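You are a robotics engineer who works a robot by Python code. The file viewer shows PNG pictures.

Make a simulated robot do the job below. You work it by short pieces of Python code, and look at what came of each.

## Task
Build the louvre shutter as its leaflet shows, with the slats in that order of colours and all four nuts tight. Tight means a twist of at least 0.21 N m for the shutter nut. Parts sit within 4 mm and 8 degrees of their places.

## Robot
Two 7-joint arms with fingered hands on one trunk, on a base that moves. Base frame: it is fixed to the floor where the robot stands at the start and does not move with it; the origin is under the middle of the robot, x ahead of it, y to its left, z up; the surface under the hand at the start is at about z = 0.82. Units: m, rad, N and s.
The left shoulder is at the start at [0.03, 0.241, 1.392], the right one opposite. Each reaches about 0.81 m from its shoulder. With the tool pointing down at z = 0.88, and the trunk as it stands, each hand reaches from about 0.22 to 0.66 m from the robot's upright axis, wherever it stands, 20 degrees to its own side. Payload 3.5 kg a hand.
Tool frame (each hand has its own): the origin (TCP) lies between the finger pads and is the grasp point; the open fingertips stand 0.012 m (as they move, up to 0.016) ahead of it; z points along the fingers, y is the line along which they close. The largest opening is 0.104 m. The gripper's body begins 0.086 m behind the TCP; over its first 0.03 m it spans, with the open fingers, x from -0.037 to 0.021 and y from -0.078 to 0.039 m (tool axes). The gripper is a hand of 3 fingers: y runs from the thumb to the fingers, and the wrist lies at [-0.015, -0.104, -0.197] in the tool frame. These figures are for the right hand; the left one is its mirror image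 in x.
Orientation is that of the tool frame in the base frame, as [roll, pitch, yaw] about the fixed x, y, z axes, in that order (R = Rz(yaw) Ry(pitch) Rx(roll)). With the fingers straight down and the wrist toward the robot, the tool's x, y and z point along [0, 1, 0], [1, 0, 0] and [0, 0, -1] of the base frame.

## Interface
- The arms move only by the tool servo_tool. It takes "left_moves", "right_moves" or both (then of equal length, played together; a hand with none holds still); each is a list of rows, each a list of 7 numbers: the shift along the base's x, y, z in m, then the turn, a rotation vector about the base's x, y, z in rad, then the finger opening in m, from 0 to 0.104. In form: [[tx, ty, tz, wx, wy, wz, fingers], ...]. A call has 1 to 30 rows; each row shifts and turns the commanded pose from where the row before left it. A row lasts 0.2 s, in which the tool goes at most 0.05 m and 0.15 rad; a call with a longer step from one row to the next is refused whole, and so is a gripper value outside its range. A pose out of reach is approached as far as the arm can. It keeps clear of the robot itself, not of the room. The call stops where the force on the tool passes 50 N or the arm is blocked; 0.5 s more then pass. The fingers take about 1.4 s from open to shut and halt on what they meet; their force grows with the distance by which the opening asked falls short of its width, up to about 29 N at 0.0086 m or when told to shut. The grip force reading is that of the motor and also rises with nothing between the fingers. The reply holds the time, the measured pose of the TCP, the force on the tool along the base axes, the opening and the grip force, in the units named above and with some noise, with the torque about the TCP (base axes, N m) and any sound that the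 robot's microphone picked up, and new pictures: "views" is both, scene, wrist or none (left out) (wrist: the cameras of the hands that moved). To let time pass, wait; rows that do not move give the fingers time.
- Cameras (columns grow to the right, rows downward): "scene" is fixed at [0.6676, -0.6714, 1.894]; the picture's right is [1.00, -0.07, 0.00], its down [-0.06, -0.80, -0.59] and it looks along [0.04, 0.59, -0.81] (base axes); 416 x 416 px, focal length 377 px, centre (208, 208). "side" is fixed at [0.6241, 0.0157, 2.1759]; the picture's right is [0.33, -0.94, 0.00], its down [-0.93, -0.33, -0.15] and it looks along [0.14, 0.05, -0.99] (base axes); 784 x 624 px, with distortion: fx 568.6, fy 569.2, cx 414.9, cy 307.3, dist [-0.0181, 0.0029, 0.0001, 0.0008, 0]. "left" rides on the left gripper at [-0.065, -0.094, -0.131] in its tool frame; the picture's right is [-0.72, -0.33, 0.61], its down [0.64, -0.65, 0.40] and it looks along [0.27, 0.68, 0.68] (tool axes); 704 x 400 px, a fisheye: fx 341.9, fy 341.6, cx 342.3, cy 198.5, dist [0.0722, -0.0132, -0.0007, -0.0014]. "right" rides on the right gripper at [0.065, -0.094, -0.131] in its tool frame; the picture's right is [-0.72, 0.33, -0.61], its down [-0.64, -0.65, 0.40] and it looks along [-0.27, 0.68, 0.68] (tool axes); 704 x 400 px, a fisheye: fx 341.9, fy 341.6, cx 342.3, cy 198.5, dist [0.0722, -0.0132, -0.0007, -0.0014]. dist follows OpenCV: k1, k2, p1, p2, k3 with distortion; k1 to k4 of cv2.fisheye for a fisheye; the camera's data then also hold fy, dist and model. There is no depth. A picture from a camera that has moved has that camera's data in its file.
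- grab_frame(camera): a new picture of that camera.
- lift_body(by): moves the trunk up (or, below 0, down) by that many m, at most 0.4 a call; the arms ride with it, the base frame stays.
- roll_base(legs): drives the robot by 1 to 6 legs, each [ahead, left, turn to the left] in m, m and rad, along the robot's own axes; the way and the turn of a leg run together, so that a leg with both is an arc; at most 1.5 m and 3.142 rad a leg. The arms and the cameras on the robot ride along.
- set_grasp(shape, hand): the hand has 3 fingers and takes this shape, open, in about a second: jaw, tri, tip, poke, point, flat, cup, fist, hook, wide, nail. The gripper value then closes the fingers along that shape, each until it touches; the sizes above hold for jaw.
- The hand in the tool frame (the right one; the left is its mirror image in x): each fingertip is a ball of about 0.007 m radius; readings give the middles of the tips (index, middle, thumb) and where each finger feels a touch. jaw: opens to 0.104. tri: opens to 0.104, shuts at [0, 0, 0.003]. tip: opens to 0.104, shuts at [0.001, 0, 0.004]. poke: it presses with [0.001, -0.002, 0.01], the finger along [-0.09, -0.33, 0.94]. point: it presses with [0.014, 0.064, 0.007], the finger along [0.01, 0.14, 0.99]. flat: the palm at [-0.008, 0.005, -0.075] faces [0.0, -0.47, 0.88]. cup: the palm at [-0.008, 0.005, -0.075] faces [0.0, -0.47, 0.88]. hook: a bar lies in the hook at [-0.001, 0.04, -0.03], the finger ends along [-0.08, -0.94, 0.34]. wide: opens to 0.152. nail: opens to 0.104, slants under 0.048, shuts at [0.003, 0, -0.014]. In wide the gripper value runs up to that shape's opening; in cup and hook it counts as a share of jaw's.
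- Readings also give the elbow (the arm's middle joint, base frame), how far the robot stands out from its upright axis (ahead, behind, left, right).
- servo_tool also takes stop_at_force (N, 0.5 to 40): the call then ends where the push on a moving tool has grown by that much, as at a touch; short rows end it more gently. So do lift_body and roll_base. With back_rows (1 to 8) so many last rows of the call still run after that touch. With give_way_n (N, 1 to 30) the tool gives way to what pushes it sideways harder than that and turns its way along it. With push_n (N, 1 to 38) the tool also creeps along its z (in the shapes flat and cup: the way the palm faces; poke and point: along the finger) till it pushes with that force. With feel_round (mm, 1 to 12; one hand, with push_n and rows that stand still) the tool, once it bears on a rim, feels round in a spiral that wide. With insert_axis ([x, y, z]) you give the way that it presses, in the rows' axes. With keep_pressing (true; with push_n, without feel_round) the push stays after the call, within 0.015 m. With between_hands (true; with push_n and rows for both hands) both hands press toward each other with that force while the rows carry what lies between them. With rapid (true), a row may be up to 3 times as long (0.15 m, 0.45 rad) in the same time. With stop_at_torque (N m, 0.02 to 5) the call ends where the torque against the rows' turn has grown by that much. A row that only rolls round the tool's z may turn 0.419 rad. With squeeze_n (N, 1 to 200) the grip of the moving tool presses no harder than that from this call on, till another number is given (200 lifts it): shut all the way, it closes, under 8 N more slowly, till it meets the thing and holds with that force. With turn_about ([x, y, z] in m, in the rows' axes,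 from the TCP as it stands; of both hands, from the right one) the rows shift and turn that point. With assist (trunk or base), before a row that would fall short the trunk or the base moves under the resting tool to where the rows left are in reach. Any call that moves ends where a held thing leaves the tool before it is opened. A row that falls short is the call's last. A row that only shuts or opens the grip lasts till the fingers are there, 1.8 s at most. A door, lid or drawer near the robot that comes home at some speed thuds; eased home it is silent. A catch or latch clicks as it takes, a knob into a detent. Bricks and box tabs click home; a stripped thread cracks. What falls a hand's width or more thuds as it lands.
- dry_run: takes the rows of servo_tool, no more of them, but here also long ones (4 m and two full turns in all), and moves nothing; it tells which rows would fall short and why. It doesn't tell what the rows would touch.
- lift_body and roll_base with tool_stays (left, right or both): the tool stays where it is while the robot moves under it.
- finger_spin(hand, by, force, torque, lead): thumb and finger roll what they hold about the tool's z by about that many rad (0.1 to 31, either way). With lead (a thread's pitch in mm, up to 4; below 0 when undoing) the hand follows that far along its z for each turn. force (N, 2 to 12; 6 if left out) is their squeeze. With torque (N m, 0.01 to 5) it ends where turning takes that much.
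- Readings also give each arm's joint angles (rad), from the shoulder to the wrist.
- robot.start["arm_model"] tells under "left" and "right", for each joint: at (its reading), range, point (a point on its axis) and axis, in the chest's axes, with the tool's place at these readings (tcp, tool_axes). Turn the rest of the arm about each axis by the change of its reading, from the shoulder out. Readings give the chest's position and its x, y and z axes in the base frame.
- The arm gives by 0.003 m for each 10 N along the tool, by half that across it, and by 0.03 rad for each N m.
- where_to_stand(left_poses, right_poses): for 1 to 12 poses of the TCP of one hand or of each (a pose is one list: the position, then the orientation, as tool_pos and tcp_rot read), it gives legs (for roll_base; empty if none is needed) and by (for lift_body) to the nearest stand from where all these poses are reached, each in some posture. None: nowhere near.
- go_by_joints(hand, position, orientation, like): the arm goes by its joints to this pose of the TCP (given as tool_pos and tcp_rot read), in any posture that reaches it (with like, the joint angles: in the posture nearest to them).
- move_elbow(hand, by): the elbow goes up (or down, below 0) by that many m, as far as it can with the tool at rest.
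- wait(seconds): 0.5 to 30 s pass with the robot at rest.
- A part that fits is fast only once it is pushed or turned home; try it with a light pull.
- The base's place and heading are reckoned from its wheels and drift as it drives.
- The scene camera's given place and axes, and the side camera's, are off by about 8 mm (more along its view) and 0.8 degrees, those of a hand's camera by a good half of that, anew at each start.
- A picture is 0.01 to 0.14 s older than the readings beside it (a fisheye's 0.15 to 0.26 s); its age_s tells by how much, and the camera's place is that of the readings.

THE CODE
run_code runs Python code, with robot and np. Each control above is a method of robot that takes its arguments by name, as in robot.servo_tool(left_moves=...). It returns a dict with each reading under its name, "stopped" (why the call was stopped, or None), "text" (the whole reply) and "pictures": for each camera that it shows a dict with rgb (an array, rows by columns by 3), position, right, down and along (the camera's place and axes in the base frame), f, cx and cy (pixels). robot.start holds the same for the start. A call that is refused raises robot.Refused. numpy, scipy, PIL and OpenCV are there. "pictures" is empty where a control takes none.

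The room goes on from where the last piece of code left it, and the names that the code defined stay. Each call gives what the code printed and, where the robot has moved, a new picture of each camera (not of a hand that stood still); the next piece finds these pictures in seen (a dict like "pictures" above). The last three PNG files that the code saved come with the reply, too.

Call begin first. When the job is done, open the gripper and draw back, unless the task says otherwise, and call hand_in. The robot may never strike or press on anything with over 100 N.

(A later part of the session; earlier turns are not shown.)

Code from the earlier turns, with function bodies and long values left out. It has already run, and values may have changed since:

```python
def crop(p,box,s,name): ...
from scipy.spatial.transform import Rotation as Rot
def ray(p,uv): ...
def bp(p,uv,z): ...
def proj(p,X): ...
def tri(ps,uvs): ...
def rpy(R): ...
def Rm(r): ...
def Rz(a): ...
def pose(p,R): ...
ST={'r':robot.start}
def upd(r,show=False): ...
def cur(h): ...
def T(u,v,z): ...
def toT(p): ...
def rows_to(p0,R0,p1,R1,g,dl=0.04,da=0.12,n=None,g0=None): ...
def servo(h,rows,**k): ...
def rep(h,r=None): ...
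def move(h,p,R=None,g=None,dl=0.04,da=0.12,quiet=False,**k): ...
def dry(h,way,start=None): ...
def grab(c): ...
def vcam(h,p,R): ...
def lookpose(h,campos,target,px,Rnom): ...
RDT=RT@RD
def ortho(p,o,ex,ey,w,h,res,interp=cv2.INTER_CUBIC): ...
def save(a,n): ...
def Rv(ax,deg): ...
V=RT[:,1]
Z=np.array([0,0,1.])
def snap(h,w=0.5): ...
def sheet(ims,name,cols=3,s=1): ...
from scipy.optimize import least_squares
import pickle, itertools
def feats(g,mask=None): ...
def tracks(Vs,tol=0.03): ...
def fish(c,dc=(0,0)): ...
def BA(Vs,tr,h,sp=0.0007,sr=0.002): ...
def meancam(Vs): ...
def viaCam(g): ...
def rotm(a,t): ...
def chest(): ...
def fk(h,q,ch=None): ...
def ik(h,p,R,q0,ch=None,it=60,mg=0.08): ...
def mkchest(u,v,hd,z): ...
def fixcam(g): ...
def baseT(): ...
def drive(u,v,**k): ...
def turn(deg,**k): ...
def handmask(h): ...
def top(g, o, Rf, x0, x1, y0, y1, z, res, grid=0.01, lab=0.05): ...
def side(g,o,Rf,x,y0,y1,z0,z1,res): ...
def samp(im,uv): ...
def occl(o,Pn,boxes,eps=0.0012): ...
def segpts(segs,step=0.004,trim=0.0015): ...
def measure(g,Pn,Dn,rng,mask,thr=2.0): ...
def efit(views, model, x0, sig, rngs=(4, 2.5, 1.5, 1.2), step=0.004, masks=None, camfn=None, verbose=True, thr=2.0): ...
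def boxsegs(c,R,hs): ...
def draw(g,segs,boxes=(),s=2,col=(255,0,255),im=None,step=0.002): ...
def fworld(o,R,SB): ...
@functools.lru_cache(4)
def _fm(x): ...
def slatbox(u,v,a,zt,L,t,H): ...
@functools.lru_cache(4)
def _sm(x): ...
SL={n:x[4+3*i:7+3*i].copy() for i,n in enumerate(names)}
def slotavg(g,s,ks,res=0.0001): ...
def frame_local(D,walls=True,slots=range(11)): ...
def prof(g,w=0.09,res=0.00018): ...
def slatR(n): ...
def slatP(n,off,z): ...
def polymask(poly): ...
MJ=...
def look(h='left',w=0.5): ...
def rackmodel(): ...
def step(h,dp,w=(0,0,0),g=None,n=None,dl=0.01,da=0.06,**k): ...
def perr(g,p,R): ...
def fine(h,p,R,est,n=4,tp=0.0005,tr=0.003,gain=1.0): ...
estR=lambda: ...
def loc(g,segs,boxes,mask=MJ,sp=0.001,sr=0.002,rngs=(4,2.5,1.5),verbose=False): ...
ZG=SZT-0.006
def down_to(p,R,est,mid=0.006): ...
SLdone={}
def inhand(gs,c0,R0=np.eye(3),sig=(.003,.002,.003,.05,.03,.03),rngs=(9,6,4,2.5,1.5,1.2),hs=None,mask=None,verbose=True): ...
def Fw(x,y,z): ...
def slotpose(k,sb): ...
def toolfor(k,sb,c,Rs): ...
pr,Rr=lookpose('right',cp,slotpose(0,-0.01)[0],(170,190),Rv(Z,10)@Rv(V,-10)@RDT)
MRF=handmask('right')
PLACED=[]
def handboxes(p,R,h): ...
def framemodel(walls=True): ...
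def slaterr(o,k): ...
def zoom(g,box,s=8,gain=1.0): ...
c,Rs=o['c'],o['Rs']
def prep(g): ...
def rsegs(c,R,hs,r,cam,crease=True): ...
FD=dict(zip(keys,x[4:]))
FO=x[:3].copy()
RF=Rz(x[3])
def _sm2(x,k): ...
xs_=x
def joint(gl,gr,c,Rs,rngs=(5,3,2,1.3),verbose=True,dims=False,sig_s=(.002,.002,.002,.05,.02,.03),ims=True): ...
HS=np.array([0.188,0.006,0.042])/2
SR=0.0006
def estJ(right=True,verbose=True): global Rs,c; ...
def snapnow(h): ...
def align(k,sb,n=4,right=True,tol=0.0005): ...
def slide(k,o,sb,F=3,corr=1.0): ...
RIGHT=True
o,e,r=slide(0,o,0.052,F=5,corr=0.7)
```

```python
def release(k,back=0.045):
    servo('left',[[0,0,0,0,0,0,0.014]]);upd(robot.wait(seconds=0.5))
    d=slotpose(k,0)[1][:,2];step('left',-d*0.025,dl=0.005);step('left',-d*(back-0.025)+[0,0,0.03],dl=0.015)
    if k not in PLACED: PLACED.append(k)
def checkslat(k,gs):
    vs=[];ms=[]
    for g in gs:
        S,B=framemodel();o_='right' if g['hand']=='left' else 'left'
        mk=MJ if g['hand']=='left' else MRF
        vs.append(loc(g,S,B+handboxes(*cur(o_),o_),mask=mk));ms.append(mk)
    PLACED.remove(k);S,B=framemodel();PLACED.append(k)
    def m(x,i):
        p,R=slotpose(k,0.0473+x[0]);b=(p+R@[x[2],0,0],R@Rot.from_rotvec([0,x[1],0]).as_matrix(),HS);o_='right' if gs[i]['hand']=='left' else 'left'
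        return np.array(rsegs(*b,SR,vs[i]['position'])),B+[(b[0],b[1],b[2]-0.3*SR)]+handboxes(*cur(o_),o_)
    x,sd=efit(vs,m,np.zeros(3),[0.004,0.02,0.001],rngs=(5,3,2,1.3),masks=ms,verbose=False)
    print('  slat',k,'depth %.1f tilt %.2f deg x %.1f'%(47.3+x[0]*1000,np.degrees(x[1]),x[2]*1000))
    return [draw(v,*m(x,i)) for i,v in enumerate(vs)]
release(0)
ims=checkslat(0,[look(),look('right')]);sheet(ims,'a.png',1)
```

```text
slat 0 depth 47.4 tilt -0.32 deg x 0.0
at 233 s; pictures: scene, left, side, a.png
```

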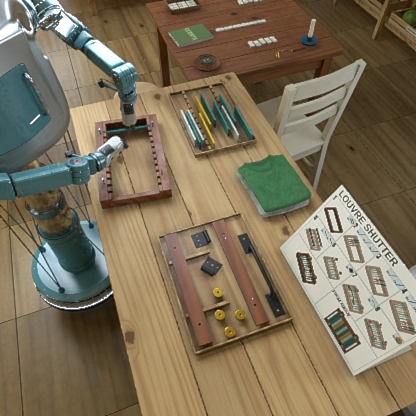

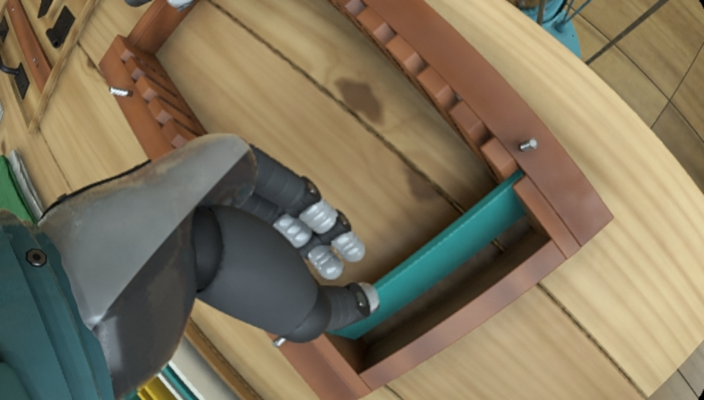

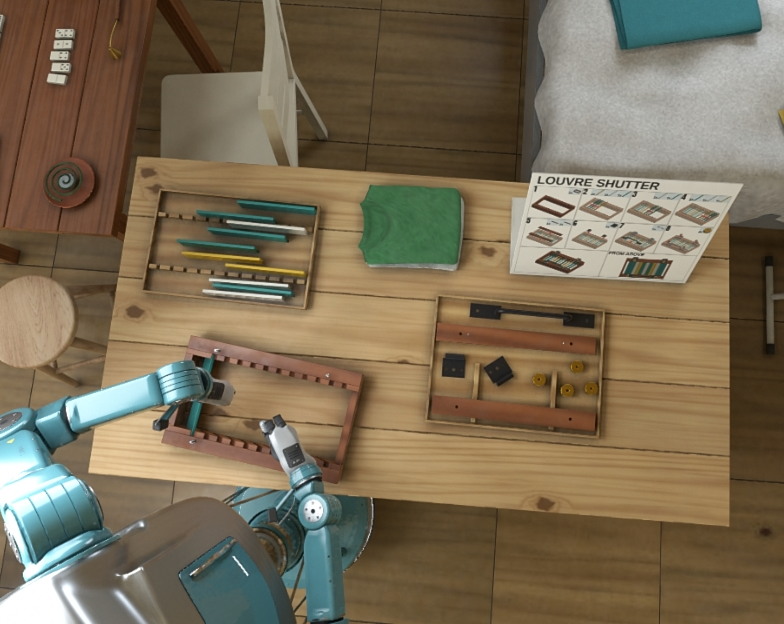

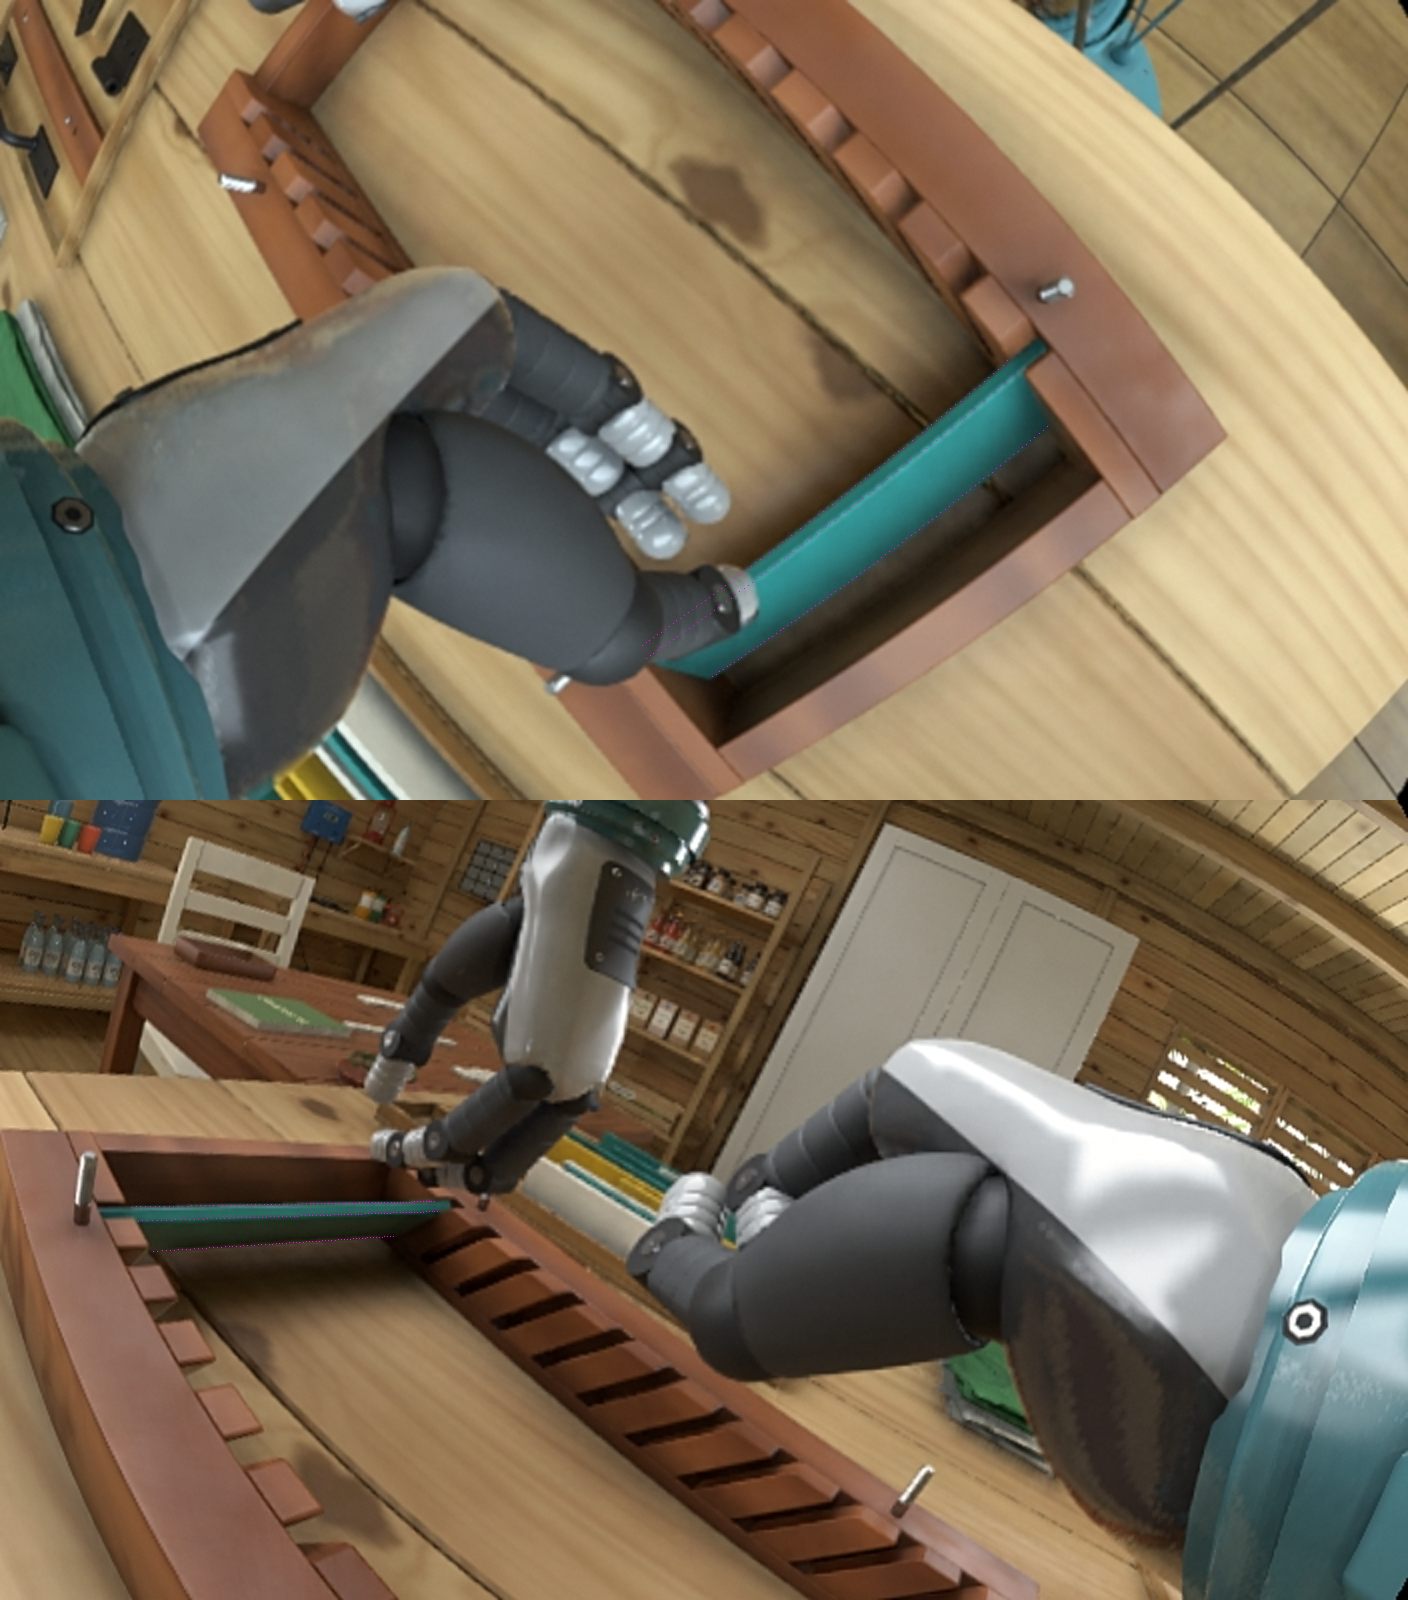

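```python
RK=xs_[:5].copy()
def rackmodel(cam):
    B=[slatbox(*SL[n],*RK[:4]) for n in SL];return np.array(sum([rsegs(*b,RK[4],cam) for b in B],[])),[(c_,R_,h_-0.0002) for c_,R_,h_ in B]
def estR(mask=MJ):
    g=look();return loc(g,*rackmodel(g['position']),mask=mask)
ROBS=(pr.copy(),Rr.copy())
def obspose(k): return ROBS[0]-RF[:,1]*FD['pitch']*k,ROBS[1]
def safe(h,way,dl=0.03,da=0.09,quiet=True):
    t=dry(h,way)
    if 'every row' not in t: raise RuntimeError(t)
    for pp,RR in way:
        r=move(h,pp,RR,dl=dl,da=da,quiet=quiet)
        if r['stopped']: raise RuntimeError(r['stopped'])
def trunk(z):
    upd(robot.lift_body(by=float(z-ST['r']['chest position'][2])));print('chest',ST['r']['chest position'])
def pick(n,off,w=0.016,dy=0.0):
    global c,Rs
    R=slatR(n);sh=R[:,1]*dy
    servo('left',[[0,0,0,0,0,0,w]])
    safe('left',[(slatP(n,off,0.93)+sh,R),(slatP(n,off,0.89)+sh,R)])
    g=fine('left',slatP(n,off,0.883)+sh,R,estR,n=3,tp=0.0008,tr=0.005)
    g=down_to(slatP(n,off,ZG)+sh,R,estR)
    if np.linalg.norm(g['p']-slatP(n,off,ZG)-sh)>0.002: raise RuntimeError('not down')
    r=servo('left',[[0,0,0,0,0,0,0.011],[0,0,0,0,0,0,0.0],[0,0,0,0,0,0,0.0]],squeeze_n=12)
    r=servo('left',[[0,0,0,0,0,0,0.0]]*2,squeeze_n=25);print('  grip',r['left_gripper_width'],r['left_finger_force'],r.get('left_touch'))
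    step('left',[0,0,0.012],dl=0.004);step('left',[0,0,0.06],dl=0.015)
    SLdone[n]=SL.pop(n)
    g2=look();c,Rs,im=inhand([g2],np.array([-off,0.0005,0.0148]));return g,im
p,R=cur('left');safe('left',[(p+[0.04,0,0.06],R),(T(0.74,0.30,1.02),Rv(Z,-60)@RDT),(T(0.88,0.28,1.07),RDT)])
p,R=obspose(1);safe('right',[(p+[0,0,0.03],R),(p-0.08*V+[0,0,0.15],R)])
trunk(1.275);rep('right');rep('left')
g,im=pick('A2',-0.018);sheet([draw(g,*rackmodel(g['position'])),im],'a.png',1,0.7)
```

```text
chest [0.1399, 0.2378, 1.2761]
right T [0.5167 0.051  0.9669] rpy [ 2.52  -0.31   2.316] F [-0.5  0.2 -1. ] w 0.0002 ff 0.0 q [0.686, 0.168, -1.159, 1.662, 1.314, -0.599, -0.386]
left T [0.8781 0.2816 0.953 ] rpy [3.138 0.002 1.83 ] F [-0.  -0.1  0.6] w 0.0147 ff 0.2 q [0.049, 0.464, 0.794, 1.901, 0.185, -1.571, 0.325]
move left err 0.0042 0.003 left T [1.0169 0.2072 0.8865] rpy [-3.14   0.001  1.789] F [-0.1 -0.2  1. ] w 0.0166 ff 0.2 q [0.576, 0.648, 0.454, 0.929, 0.103, -1.059, 0.288]
  fine 0 [ 2.46  0.22 -2.96] [-1.5 -5.8  0.1] dx [ 0.1  0.1 -0.6  1.5  5.   1.1]
  fine 1 [ 0.03 -0.08 -0.37] [2.3 2.7 0.1] dx [-0.6  0.7 -1.3  2.   5.1  0.5]
  at mid [ 0.21 -2.03 -5.31] [ 1.2  2.5 -0. ]
  at end [-0.21 -0.18  0.02] [ 0.7 -6.7  1.3]
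  grip 0.007 25.1 [[-0.0028, 0.0055, 0.0022], [0.0112, 0.0046, 0.0022], [0.0009, -0.0018, 0.0019]]
efit n 247 med px 0.15 inl 0.90
  inhand c [19.16 -0.   15.2 ] rot deg [ 4.61  0.46 -2.2 ] sd [0.04 0.14 0.22 1.9  2.26 1.65]
at 256 s; pictures: scene, right, left, side, a.png
```

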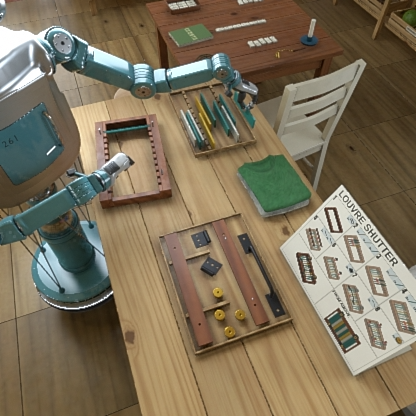

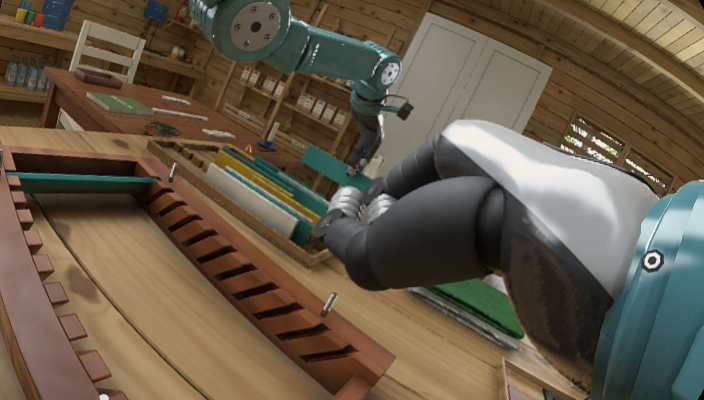

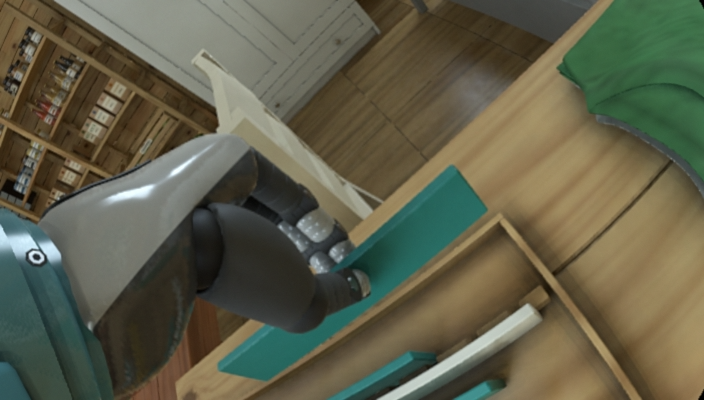

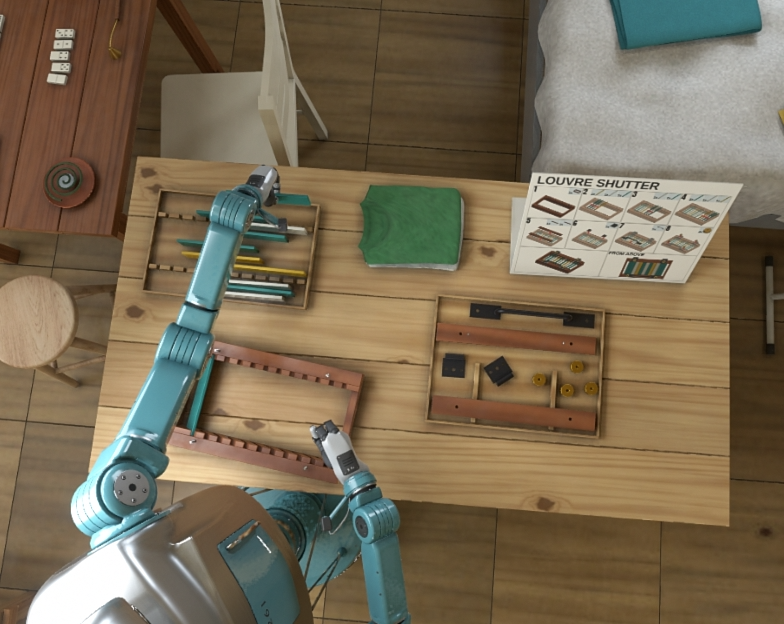

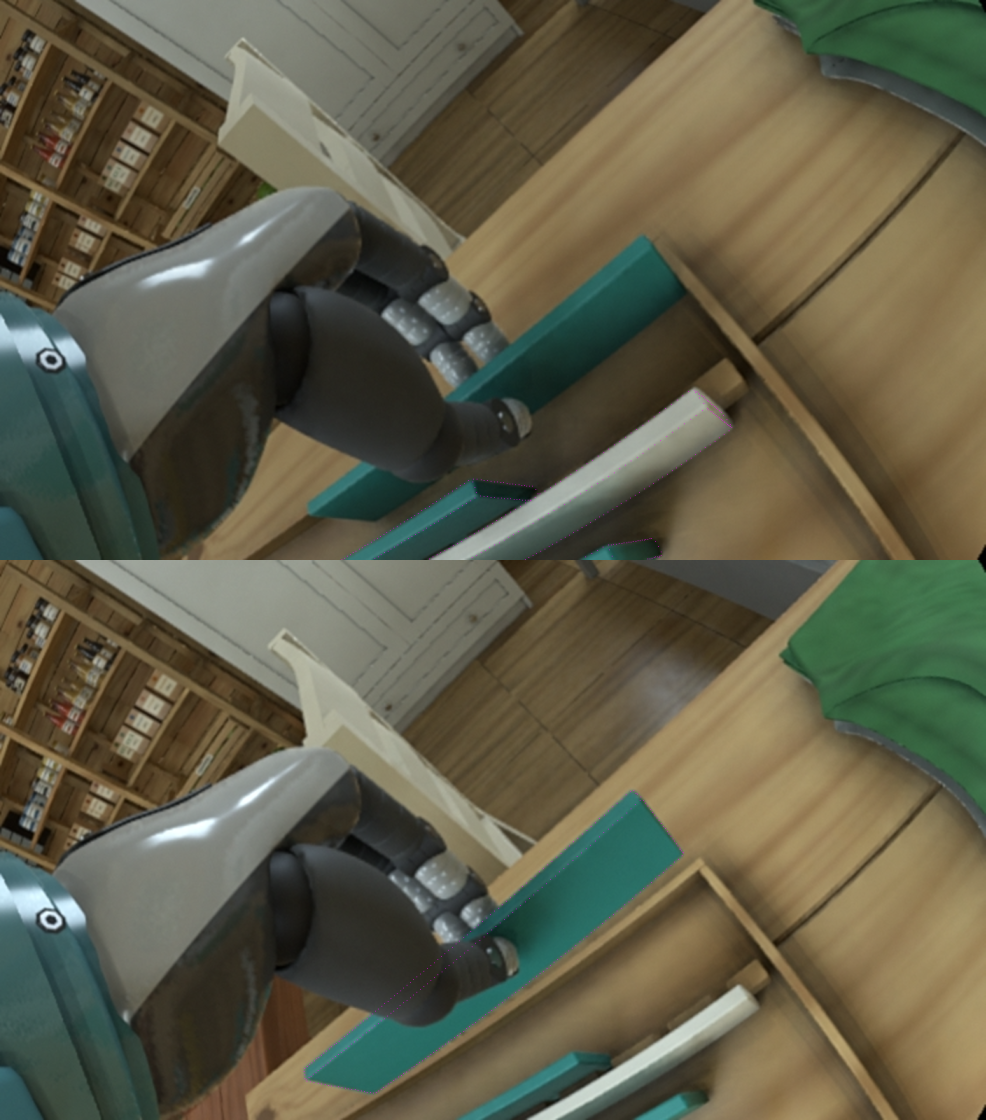

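```python
def carry(k):
    global c,Rs
    p,R=toolfor(k,-0.04,c,Rs)
    safe('left',[(T(0.74,min(0.30,toT(p)[1]+0.03),1.0),Rv(Z,-60)@RDT),(p+[0.03,0,0.05],R),(p,R)])
    g=look();c,Rs,im=inhand([g],c,Rs)
def insert(k,final=0.052):
    o,ok=align(k,-0.015,1,RIGHT)
    o,ok=align(k,-0.006,5,RIGHT,tol=0.0006)
    e,roll=slaterr(o,k)
    if np.abs(e[:,1]).max()>0.001 or abs(e[:,0].mean())>0.0008: raise RuntimeError('not aligned')
    o,e,r=slide(k,o,0.010,F=3.5)
    if e[:,2].min()<0.007 or np.abs(e[:,1]).max()>0.0012: return o,False
    for tgt in (0.026,0.040,final,final,final):
        if tgt>final: continue
        o,e,r=slide(k,o,tgt,F=5,corr=0.7)
        if e[:,2].min()>min(0.0458,final-0.002): return o,True
    return o,False
safe('left',[(T(0.90,0.28,0.96),RDT)]);trunk(1.39)
p,R=obspose(1);safe('right',[(p+[0,0,0.04],R),(p,R)])
carry(1);o,ok=insert(1);print(ok)
if ok: release(1);ims=checkslat(1,[look(),look('right')]);sheet(ims,'a.png',1,0.7)
else: sheet(o['ims'],'a.png',1)
```

```text
chest [0.1266, 0.249, 1.3873]
move left err 0.0040 0.005 left T [0.5657 0.2626 0.9747] rpy [-2.519  0.03   0.086] F [-0.1 -0.6 -1. ] w 0.0025 ff 25.2 q [-0.45, 0.56, 0.15, 2.33, 0.621, -1.803, -0.454]
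efit n 102 med px 0.34 inl 0.73
  inhand c [21.71  0.04 14.38] rot deg [-0.2  -0.91 -1.52] sd [0.04 0.28 0.44 4.75 3.   2.35]
  slot 1: x 0.86  n(near,far) 3.14 3.85  s -41.2 -39.5  roll -7.5
  slot 1: x -1.10  n(near,far) 3.92 2.74  s -12.9 -10.9  roll -0.3
  inhand [21.3  3.4 19.4] [-2.7 -1.  -2.3] NOT CONVERGED
  slot 1: x -1.17  n(near,far) 3.70 2.78  s -12.7 -9.8  roll -0.2
  slot 1: x 0.22  n(near,far) 1.39 0.45  s -5.8 -4.5  roll -0.7
  slot 1: x 0.08  n(near,far) 1.45 0.95  s -6.0 -5.2  roll -0.8
  slot 1: x 0.28  n(near,far) 1.61 1.32  s -6.4 -5.9  roll -0.8
  slot 1: x -0.13  n(near,far) 1.41 -0.10  s -5.4 -3.9  roll -0.8
  slot 1: x 0.07  n(near,far) 1.67 1.28  s -6.8 -6.3  roll -0.6
  inhand [21.9  6.3 21.4] [-5.4 -1.9 -3.1] NOT CONVERGED
  slot 1: x 0.07  n(near,far) 1.67 1.28  s -6.8 -6.3  roll -0.6
Traceback (most recent call last):
  File "code47", line 21, in <module>
    carry(1);o,ok=insert(1);print(ok)
                  ~~~~~~^^^
  File "code47", line 11, in insert
    if np.abs(e[:,1]).max()>0.001 or abs(e[:,0].mean())>0.0008: raise RuntimeError('not aligned')
                                                                ^^^^^^^^^^^^^^^^^^^^^^^^^^^^^^^^^
RuntimeError: not aligned
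at 278 s; pictures: scene, right, left, side
```

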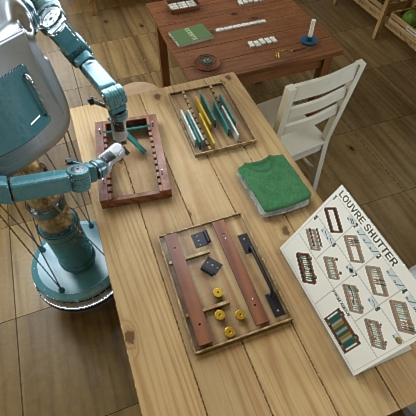

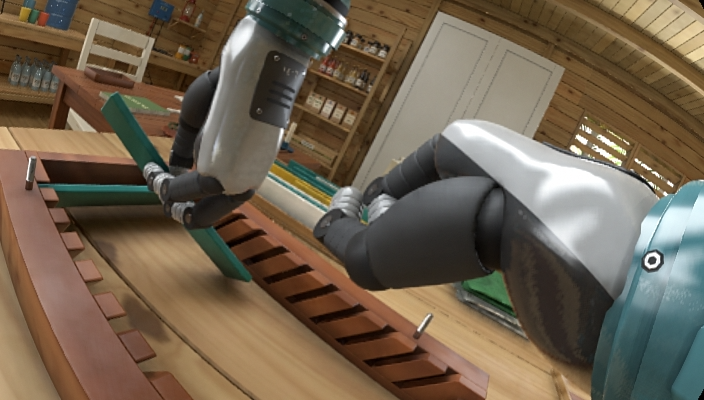

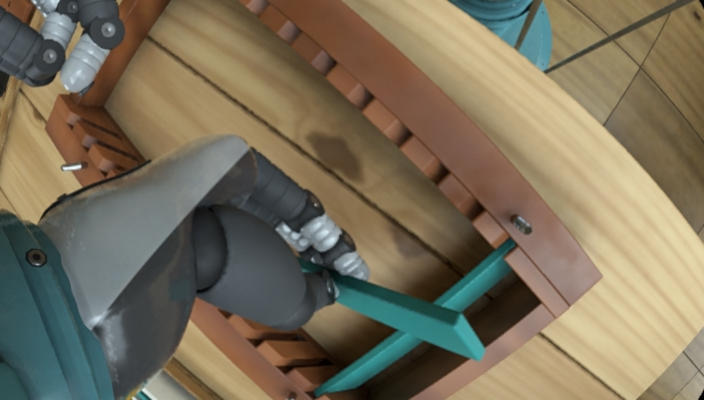

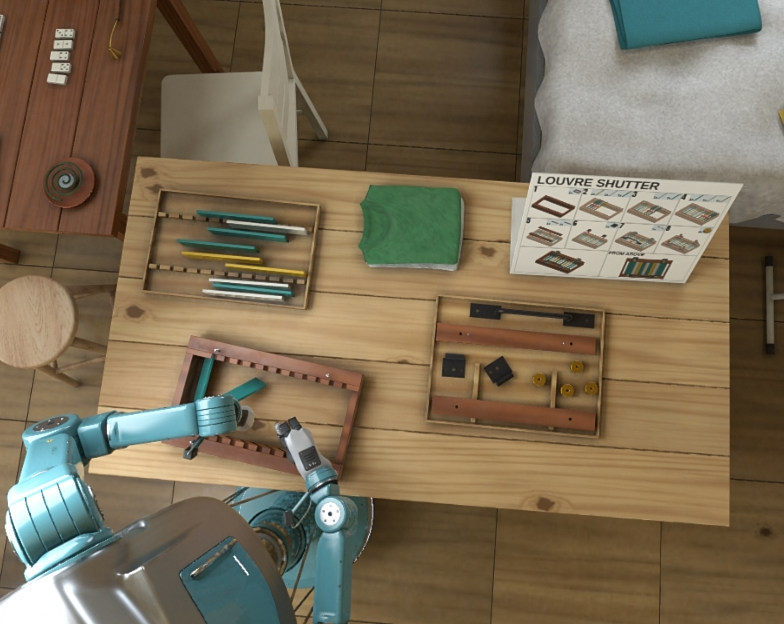

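```python
r=upd(robot.wait(seconds=0.5));print(r['text'])
gl=look();gr=look('right')
sheet([zoom(gl,(240,170,500,380),4,1.3),zoom(gr,(60,80,320,290),4,1.5)],'a.png',1)
```

```text
t: 278.1
left_tool_pos: [0.441, 0.4151, 0.9055]
left_tcp_rot: [-2.356, 0.01, 0.053]
left_force: [-0.3, 0.1, 1.6]
left_mean force: [0.33, -0.33, 1.19]
left_moment: [-0.05, -0.11, 0.02]
left_gripper_width: 0.0027
left_finger_force: 25.3
left_shape: jaw
left_fingertips: [[-0.0052, -0.003, -0.0017], [0.0108, 0.0116, 0.0044], [0.0146, 0.0008, -0.0027]]
left_touch: [[-0.0018, -0.0057, -0.0023], [0.0138, 0.0092, 0.0038], [0.0141, 0.0017, 0.0004]]
left_joint angles: [-0.48, 0.51, -0.094, 2.18, 0.34, -1.707, -0.435]
left_elbow: [0.3224, 0.5954, 1.1434]
right_tool_pos: [0.4639, 0.2581, 0.9377]
right_tcp_rot: [2.523, -0.315, 2.316]
right_force: [0.5, -1.1, 0.8]
right_mean force: [-0.11, 0.08, -0.06]
right_moment: [-0.03, 0.01, -0.01]
right_gripper_width: 0.0002
right_finger_force: 0.1
right_shape: fist
right_fingertips: [[0.0056, -0.0057, -0.0582], [-0.0101, -0.0071, -0.0565], [0.0194, 0.0182, -0.0201]]
right_joint angles: [0.375, -0.052, -1.14, 1.161, 1.641, -0.511, -1.141]
right_elbow: [0.0957, 0.0138, 1.1061]
trunk travel left (down, up): [-0.484, 0.27]
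robot x, y, heading: [0.1196, 0.2585, -0.735]
stands out: [0.327, 0.24, 0.455, 0.3]
chest position: [0.126, 0.2508, 1.3898]
chest axes: [[0.7421, -0.6698, -0.0274], [0.67, 0.7424, 0.0], [0.0203, -0.0184, 0.9996]]
stops so far: 1
at 279 s; pictures: scene, side, a.png
```

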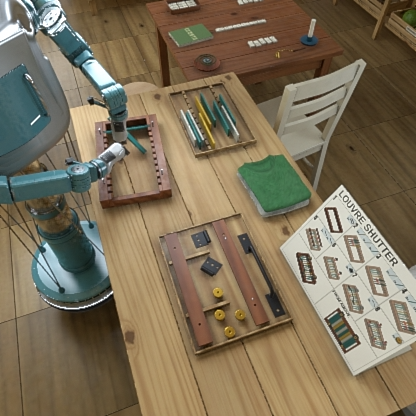

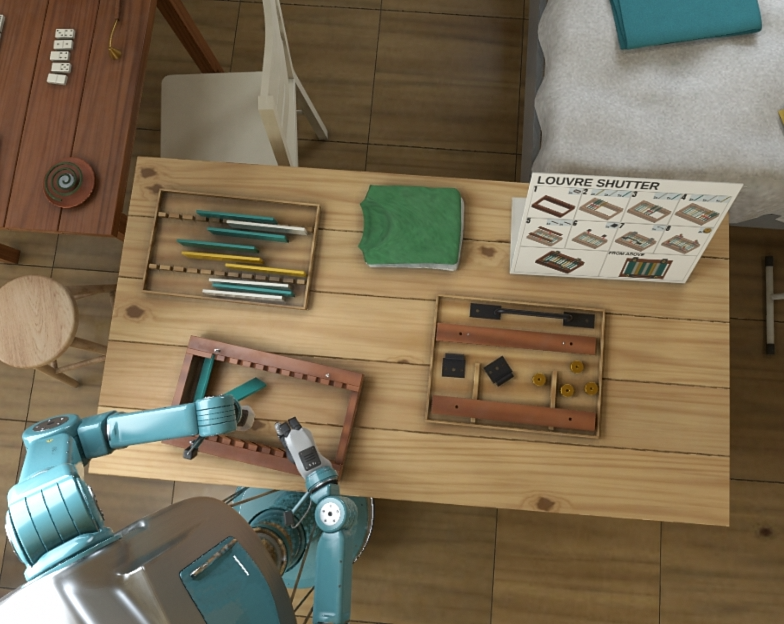

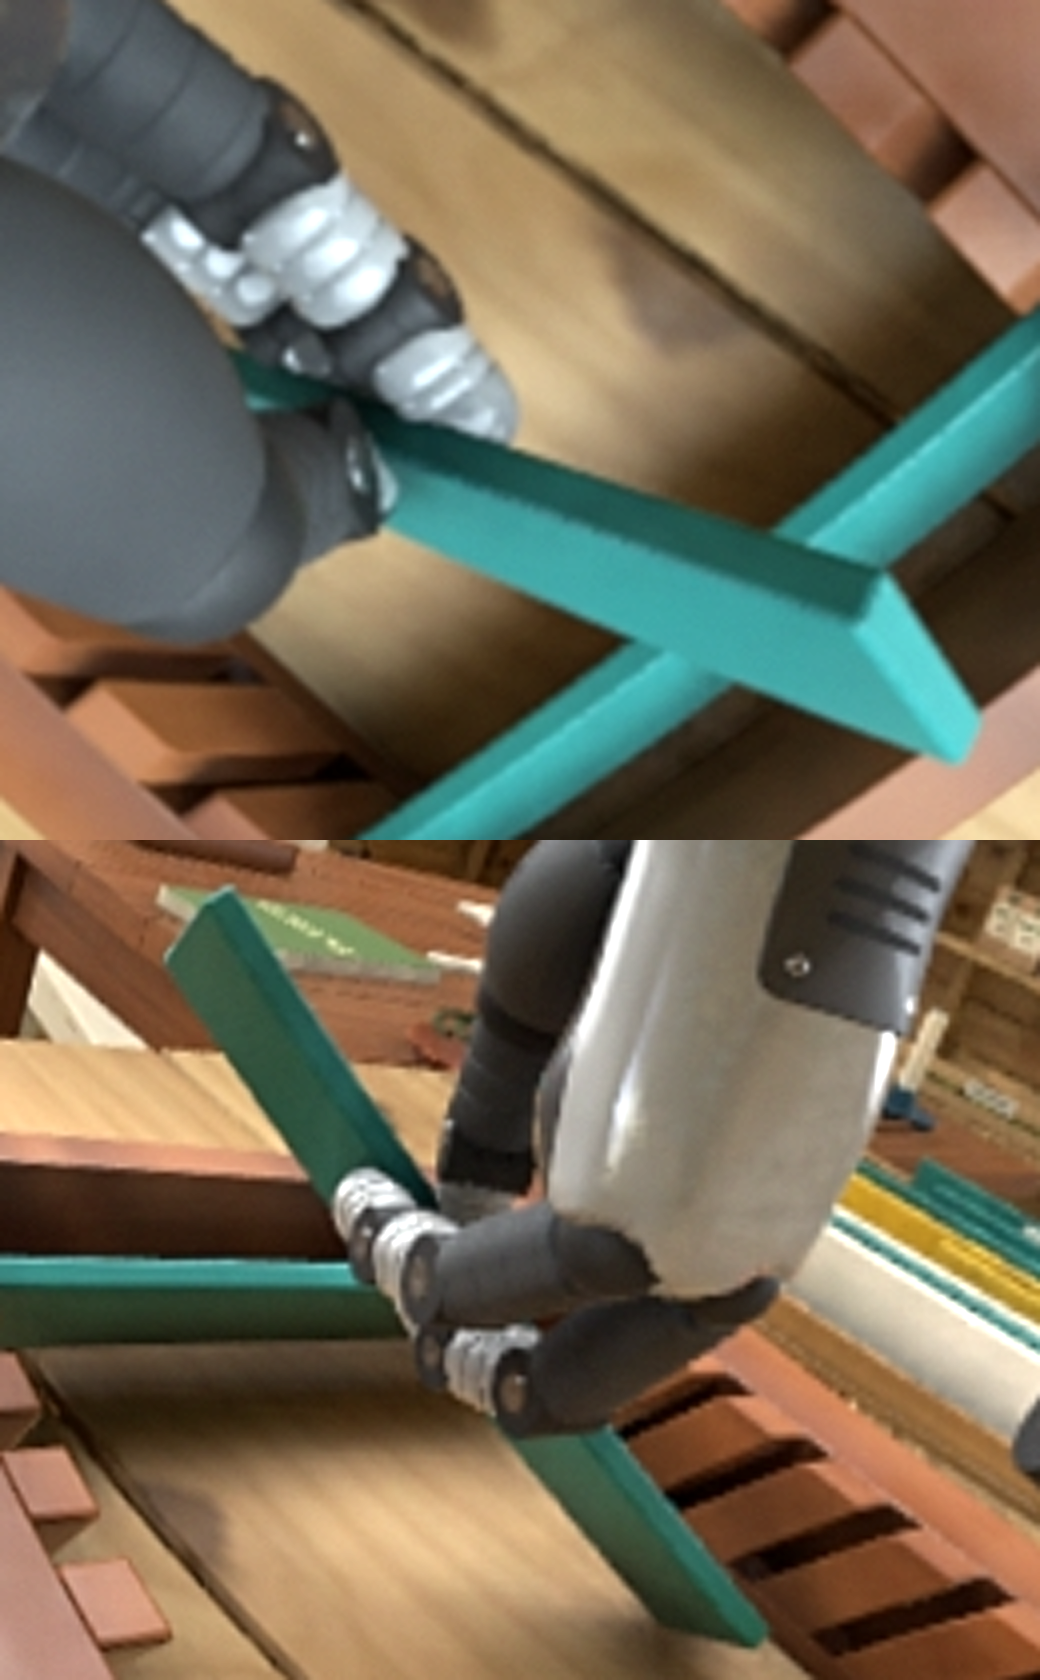

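```python
def cornerfit(obs,c0,R0,hs):
    def f(x):
        R=Rot.from_rotvec(x[3:]).as_matrix()@R0
        return np.concatenate([proj(g,c0+x[:3]+R@(np.array(s)*hs))-uv for g,s,uv in obs])
    s=least_squares(f,np.zeros(6),x_scale=[.01]*3+[.1]*3);print('res',s.fun.round(1));return c0+s.x[:3],Rot.from_rotvec(s.x[3:]).as_matrix()@R0
zl=lambda u,v:np.array([(u+.5)/4-.5+240,(v+.5)/4-.5+170]);zr=lambda u,v:np.array([(u+.5)/4-.5+60,(v-840+.5)/4-.5+80])
obs=[(gl,(-1,1,-1),zl(880,568)),(gl,(-1,-1,-1),zl(860,620)),(gl,(-1,1,1),zl(980,720)),(gl,(-1,-1,1),zl(955,762)),
(gr,(-1,-1,-1),zr(228,886)),(gr,(-1,1,1),zr(165,960)),(gr,(1,-1,-1),zr(768,1635)),(gr,(1,1,-1),zr(752,1645)),(gr,(1,1,1),zr(660,1622))]
cw,Rw=cornerfit(obs,gl['p']+gl['R']@[0.02,0.01,0.015],gl['R']@Rz(0.75),HS)
c=gl['R'].T@(cw-gl['p']);Rs=gl['R'].T@Rw;print(c*1000,np.degrees(Rot.from_matrix(Rs).as_rotvec()))
for s in itertools.product((-1,1),repeat=3): print(s,((cw+Rw@(np.array(s)*HS)-FO)@RF*1000).round(1))
for t in ST['r']['left_touch']: print('touch in slat',((np.array(t)-c)@Rs*1000).round(1))
b=(cw,Rw,HS);sheet([draw(g,boxsegs(*b),[b]) for g in (gl,gr)],'a.png',1)
```

```text
res [ 0.7 -1.  -1.2  0.1  1.3  0.4  2.1  1.5  1.8  1.3  0.1  0.6  0.9 -0.6  0.8  1.8  0.2  0.5]
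[23.7606 12.2875 14.0223] [18.5438  3.924  50.7141]
(-1, -1, -1) [-57.5 110.   89.7]
(-1, -1, 1) [-47.6 145.1  68.8]
(-1, 1, -1) [-62.1 109.1  85.9]
(-1, 1, 1) [-52.2 144.2  65.1]
(1, -1, -1) [ 55.2  10.9 -23.5]
(1, -1, 1) [ 65.1  46.  -44.3]
(1, 1, -1) [ 50.6   9.9 -27.2]
(1, 1, 1) [ 60.5  45.  -48.1]
touch in slat [-32.2   3.7 -15.2]
touch in slat [ -9.1   4.3 -10.2]
touch in slat [-15.9  -3.6 -12.4]
at 279 s; pictures: a.png
```

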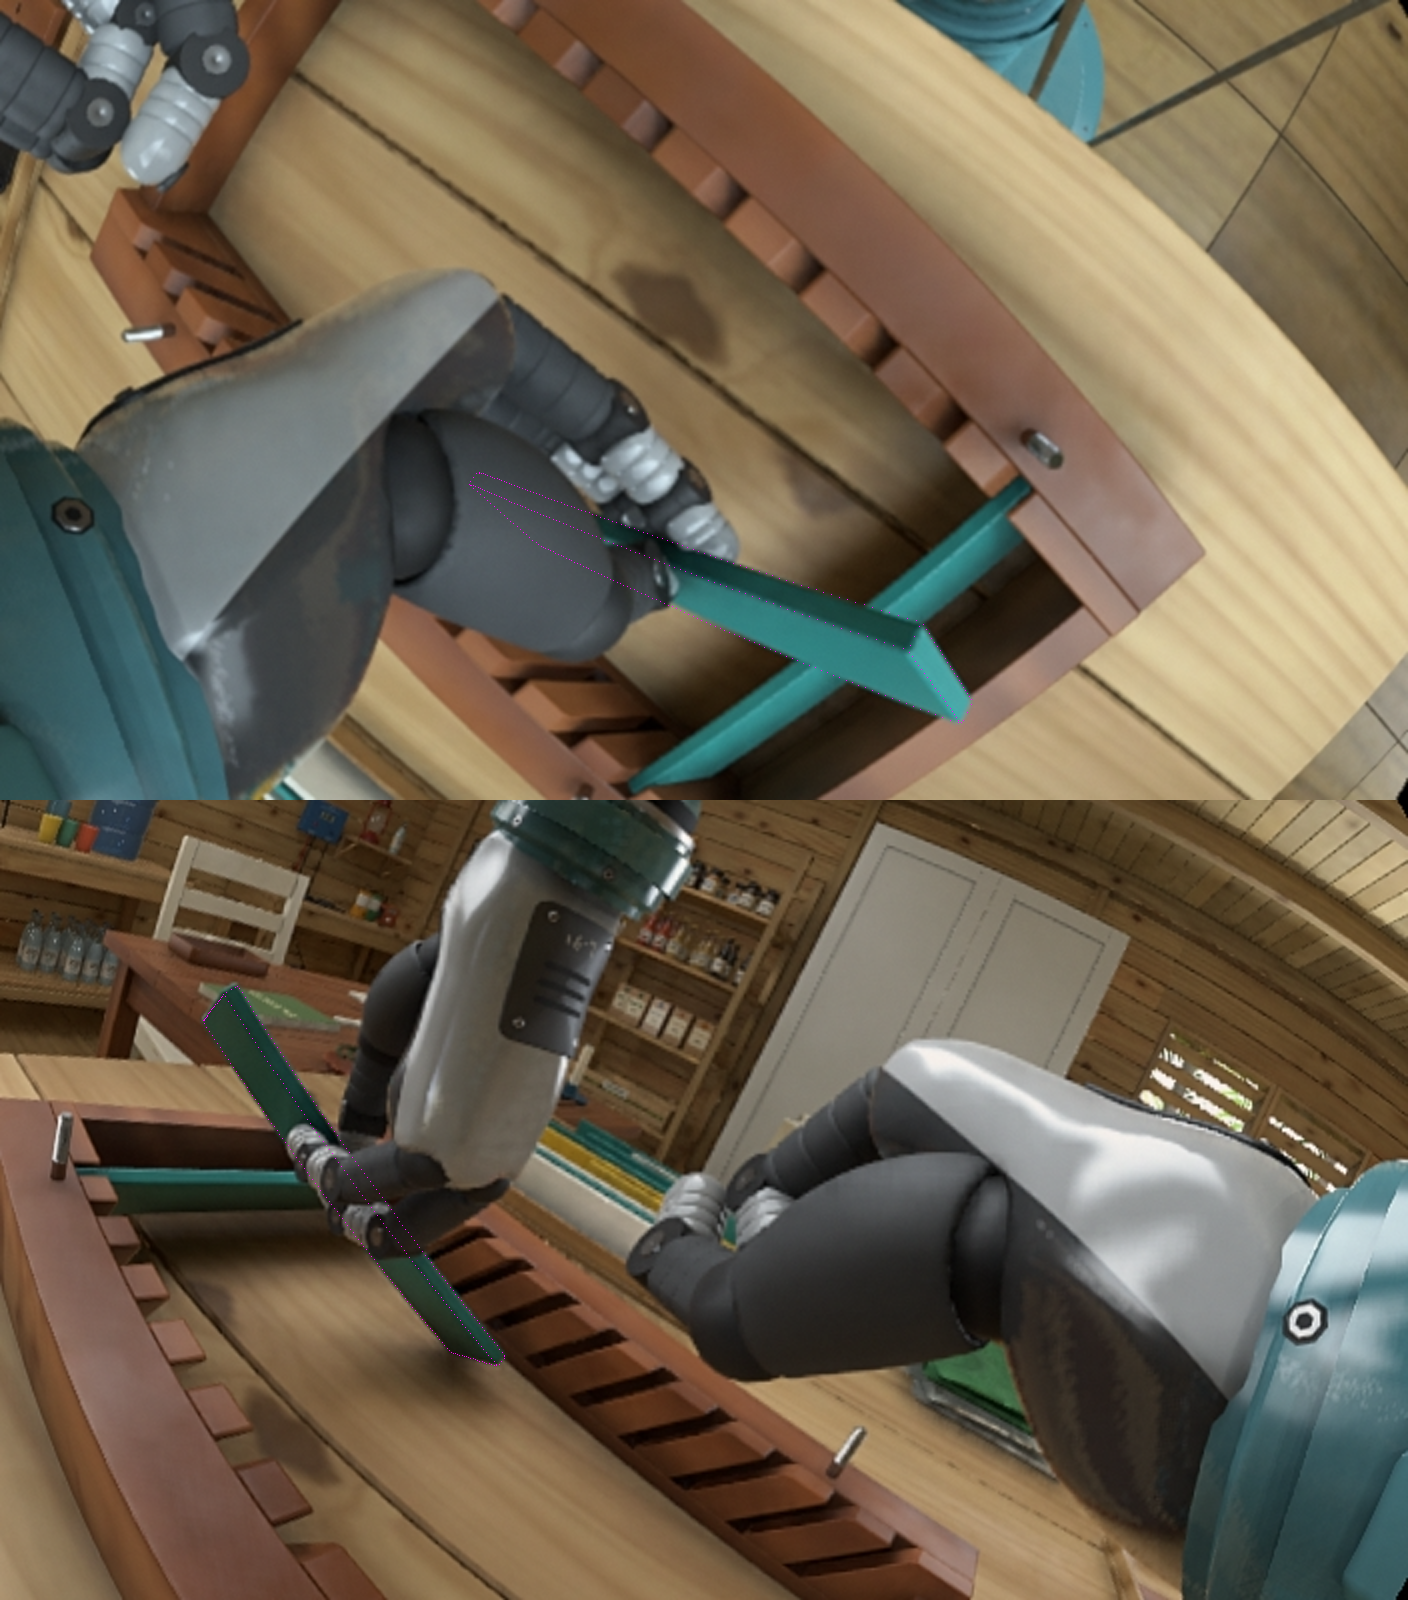

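```python
step('left',[0,0,0.01],dl=0.002);r=upd(robot.wait(seconds=0.5));print(r['left_fingertips'],r['left_touch'],r['left_mean force'])
step('left',[0,0,0.08],dl=0.008);r=upd(robot.wait(seconds=0.5));print(r['left_fingertips'],r['left_touch'],r['left_mean force'])
gl=look();gr=look('right')
o=joint(gl,gr,c,Rs,rngs=(12,8,5,3,2,1.3),sig_s=(.003,.003,.003,.08,.08,.08));c,Rs=o['c'],o['Rs'];sheet(o['ims'],'a.png',1,0.8)
```

```text
[[-0.0055, -0.0043, -0.002], [0.0102, 0.0114, 0.0051], [0.0146, 0.0008, -0.0027]] [[-0.0012, -0.0073, -0.0028], [0.0132, 0.0105, 0.0036], [0.014, 0.0017, 0.0]] [0.54, -0.09, -0.29]
[[-0.0055, -0.0043, -0.002], [0.0102, 0.0114, 0.0051], [0.0146, 0.0008, -0.0027]] [[-0.0016, -0.0069, -0.0028], [0.0124, 0.0096, 0.0047], [0.0146, 0.0009, -0.0003]] [-0.08, 0.08, -0.84]
efit n 1435 med px 0.23 inl 0.87
  inhand c [22.32 13.33 14.45] rot [19.05  2.29 54.89] sd [0.14 0.08 0.22 1.17 1.55 1.51] dL [-0.3  1.   1.1 -3.1  2.9 -1.1] dR [ 0.5 -0.3 -0.6  1.   2.2  0.1]
at 285 s; pictures: scene, left, side, a.png
```

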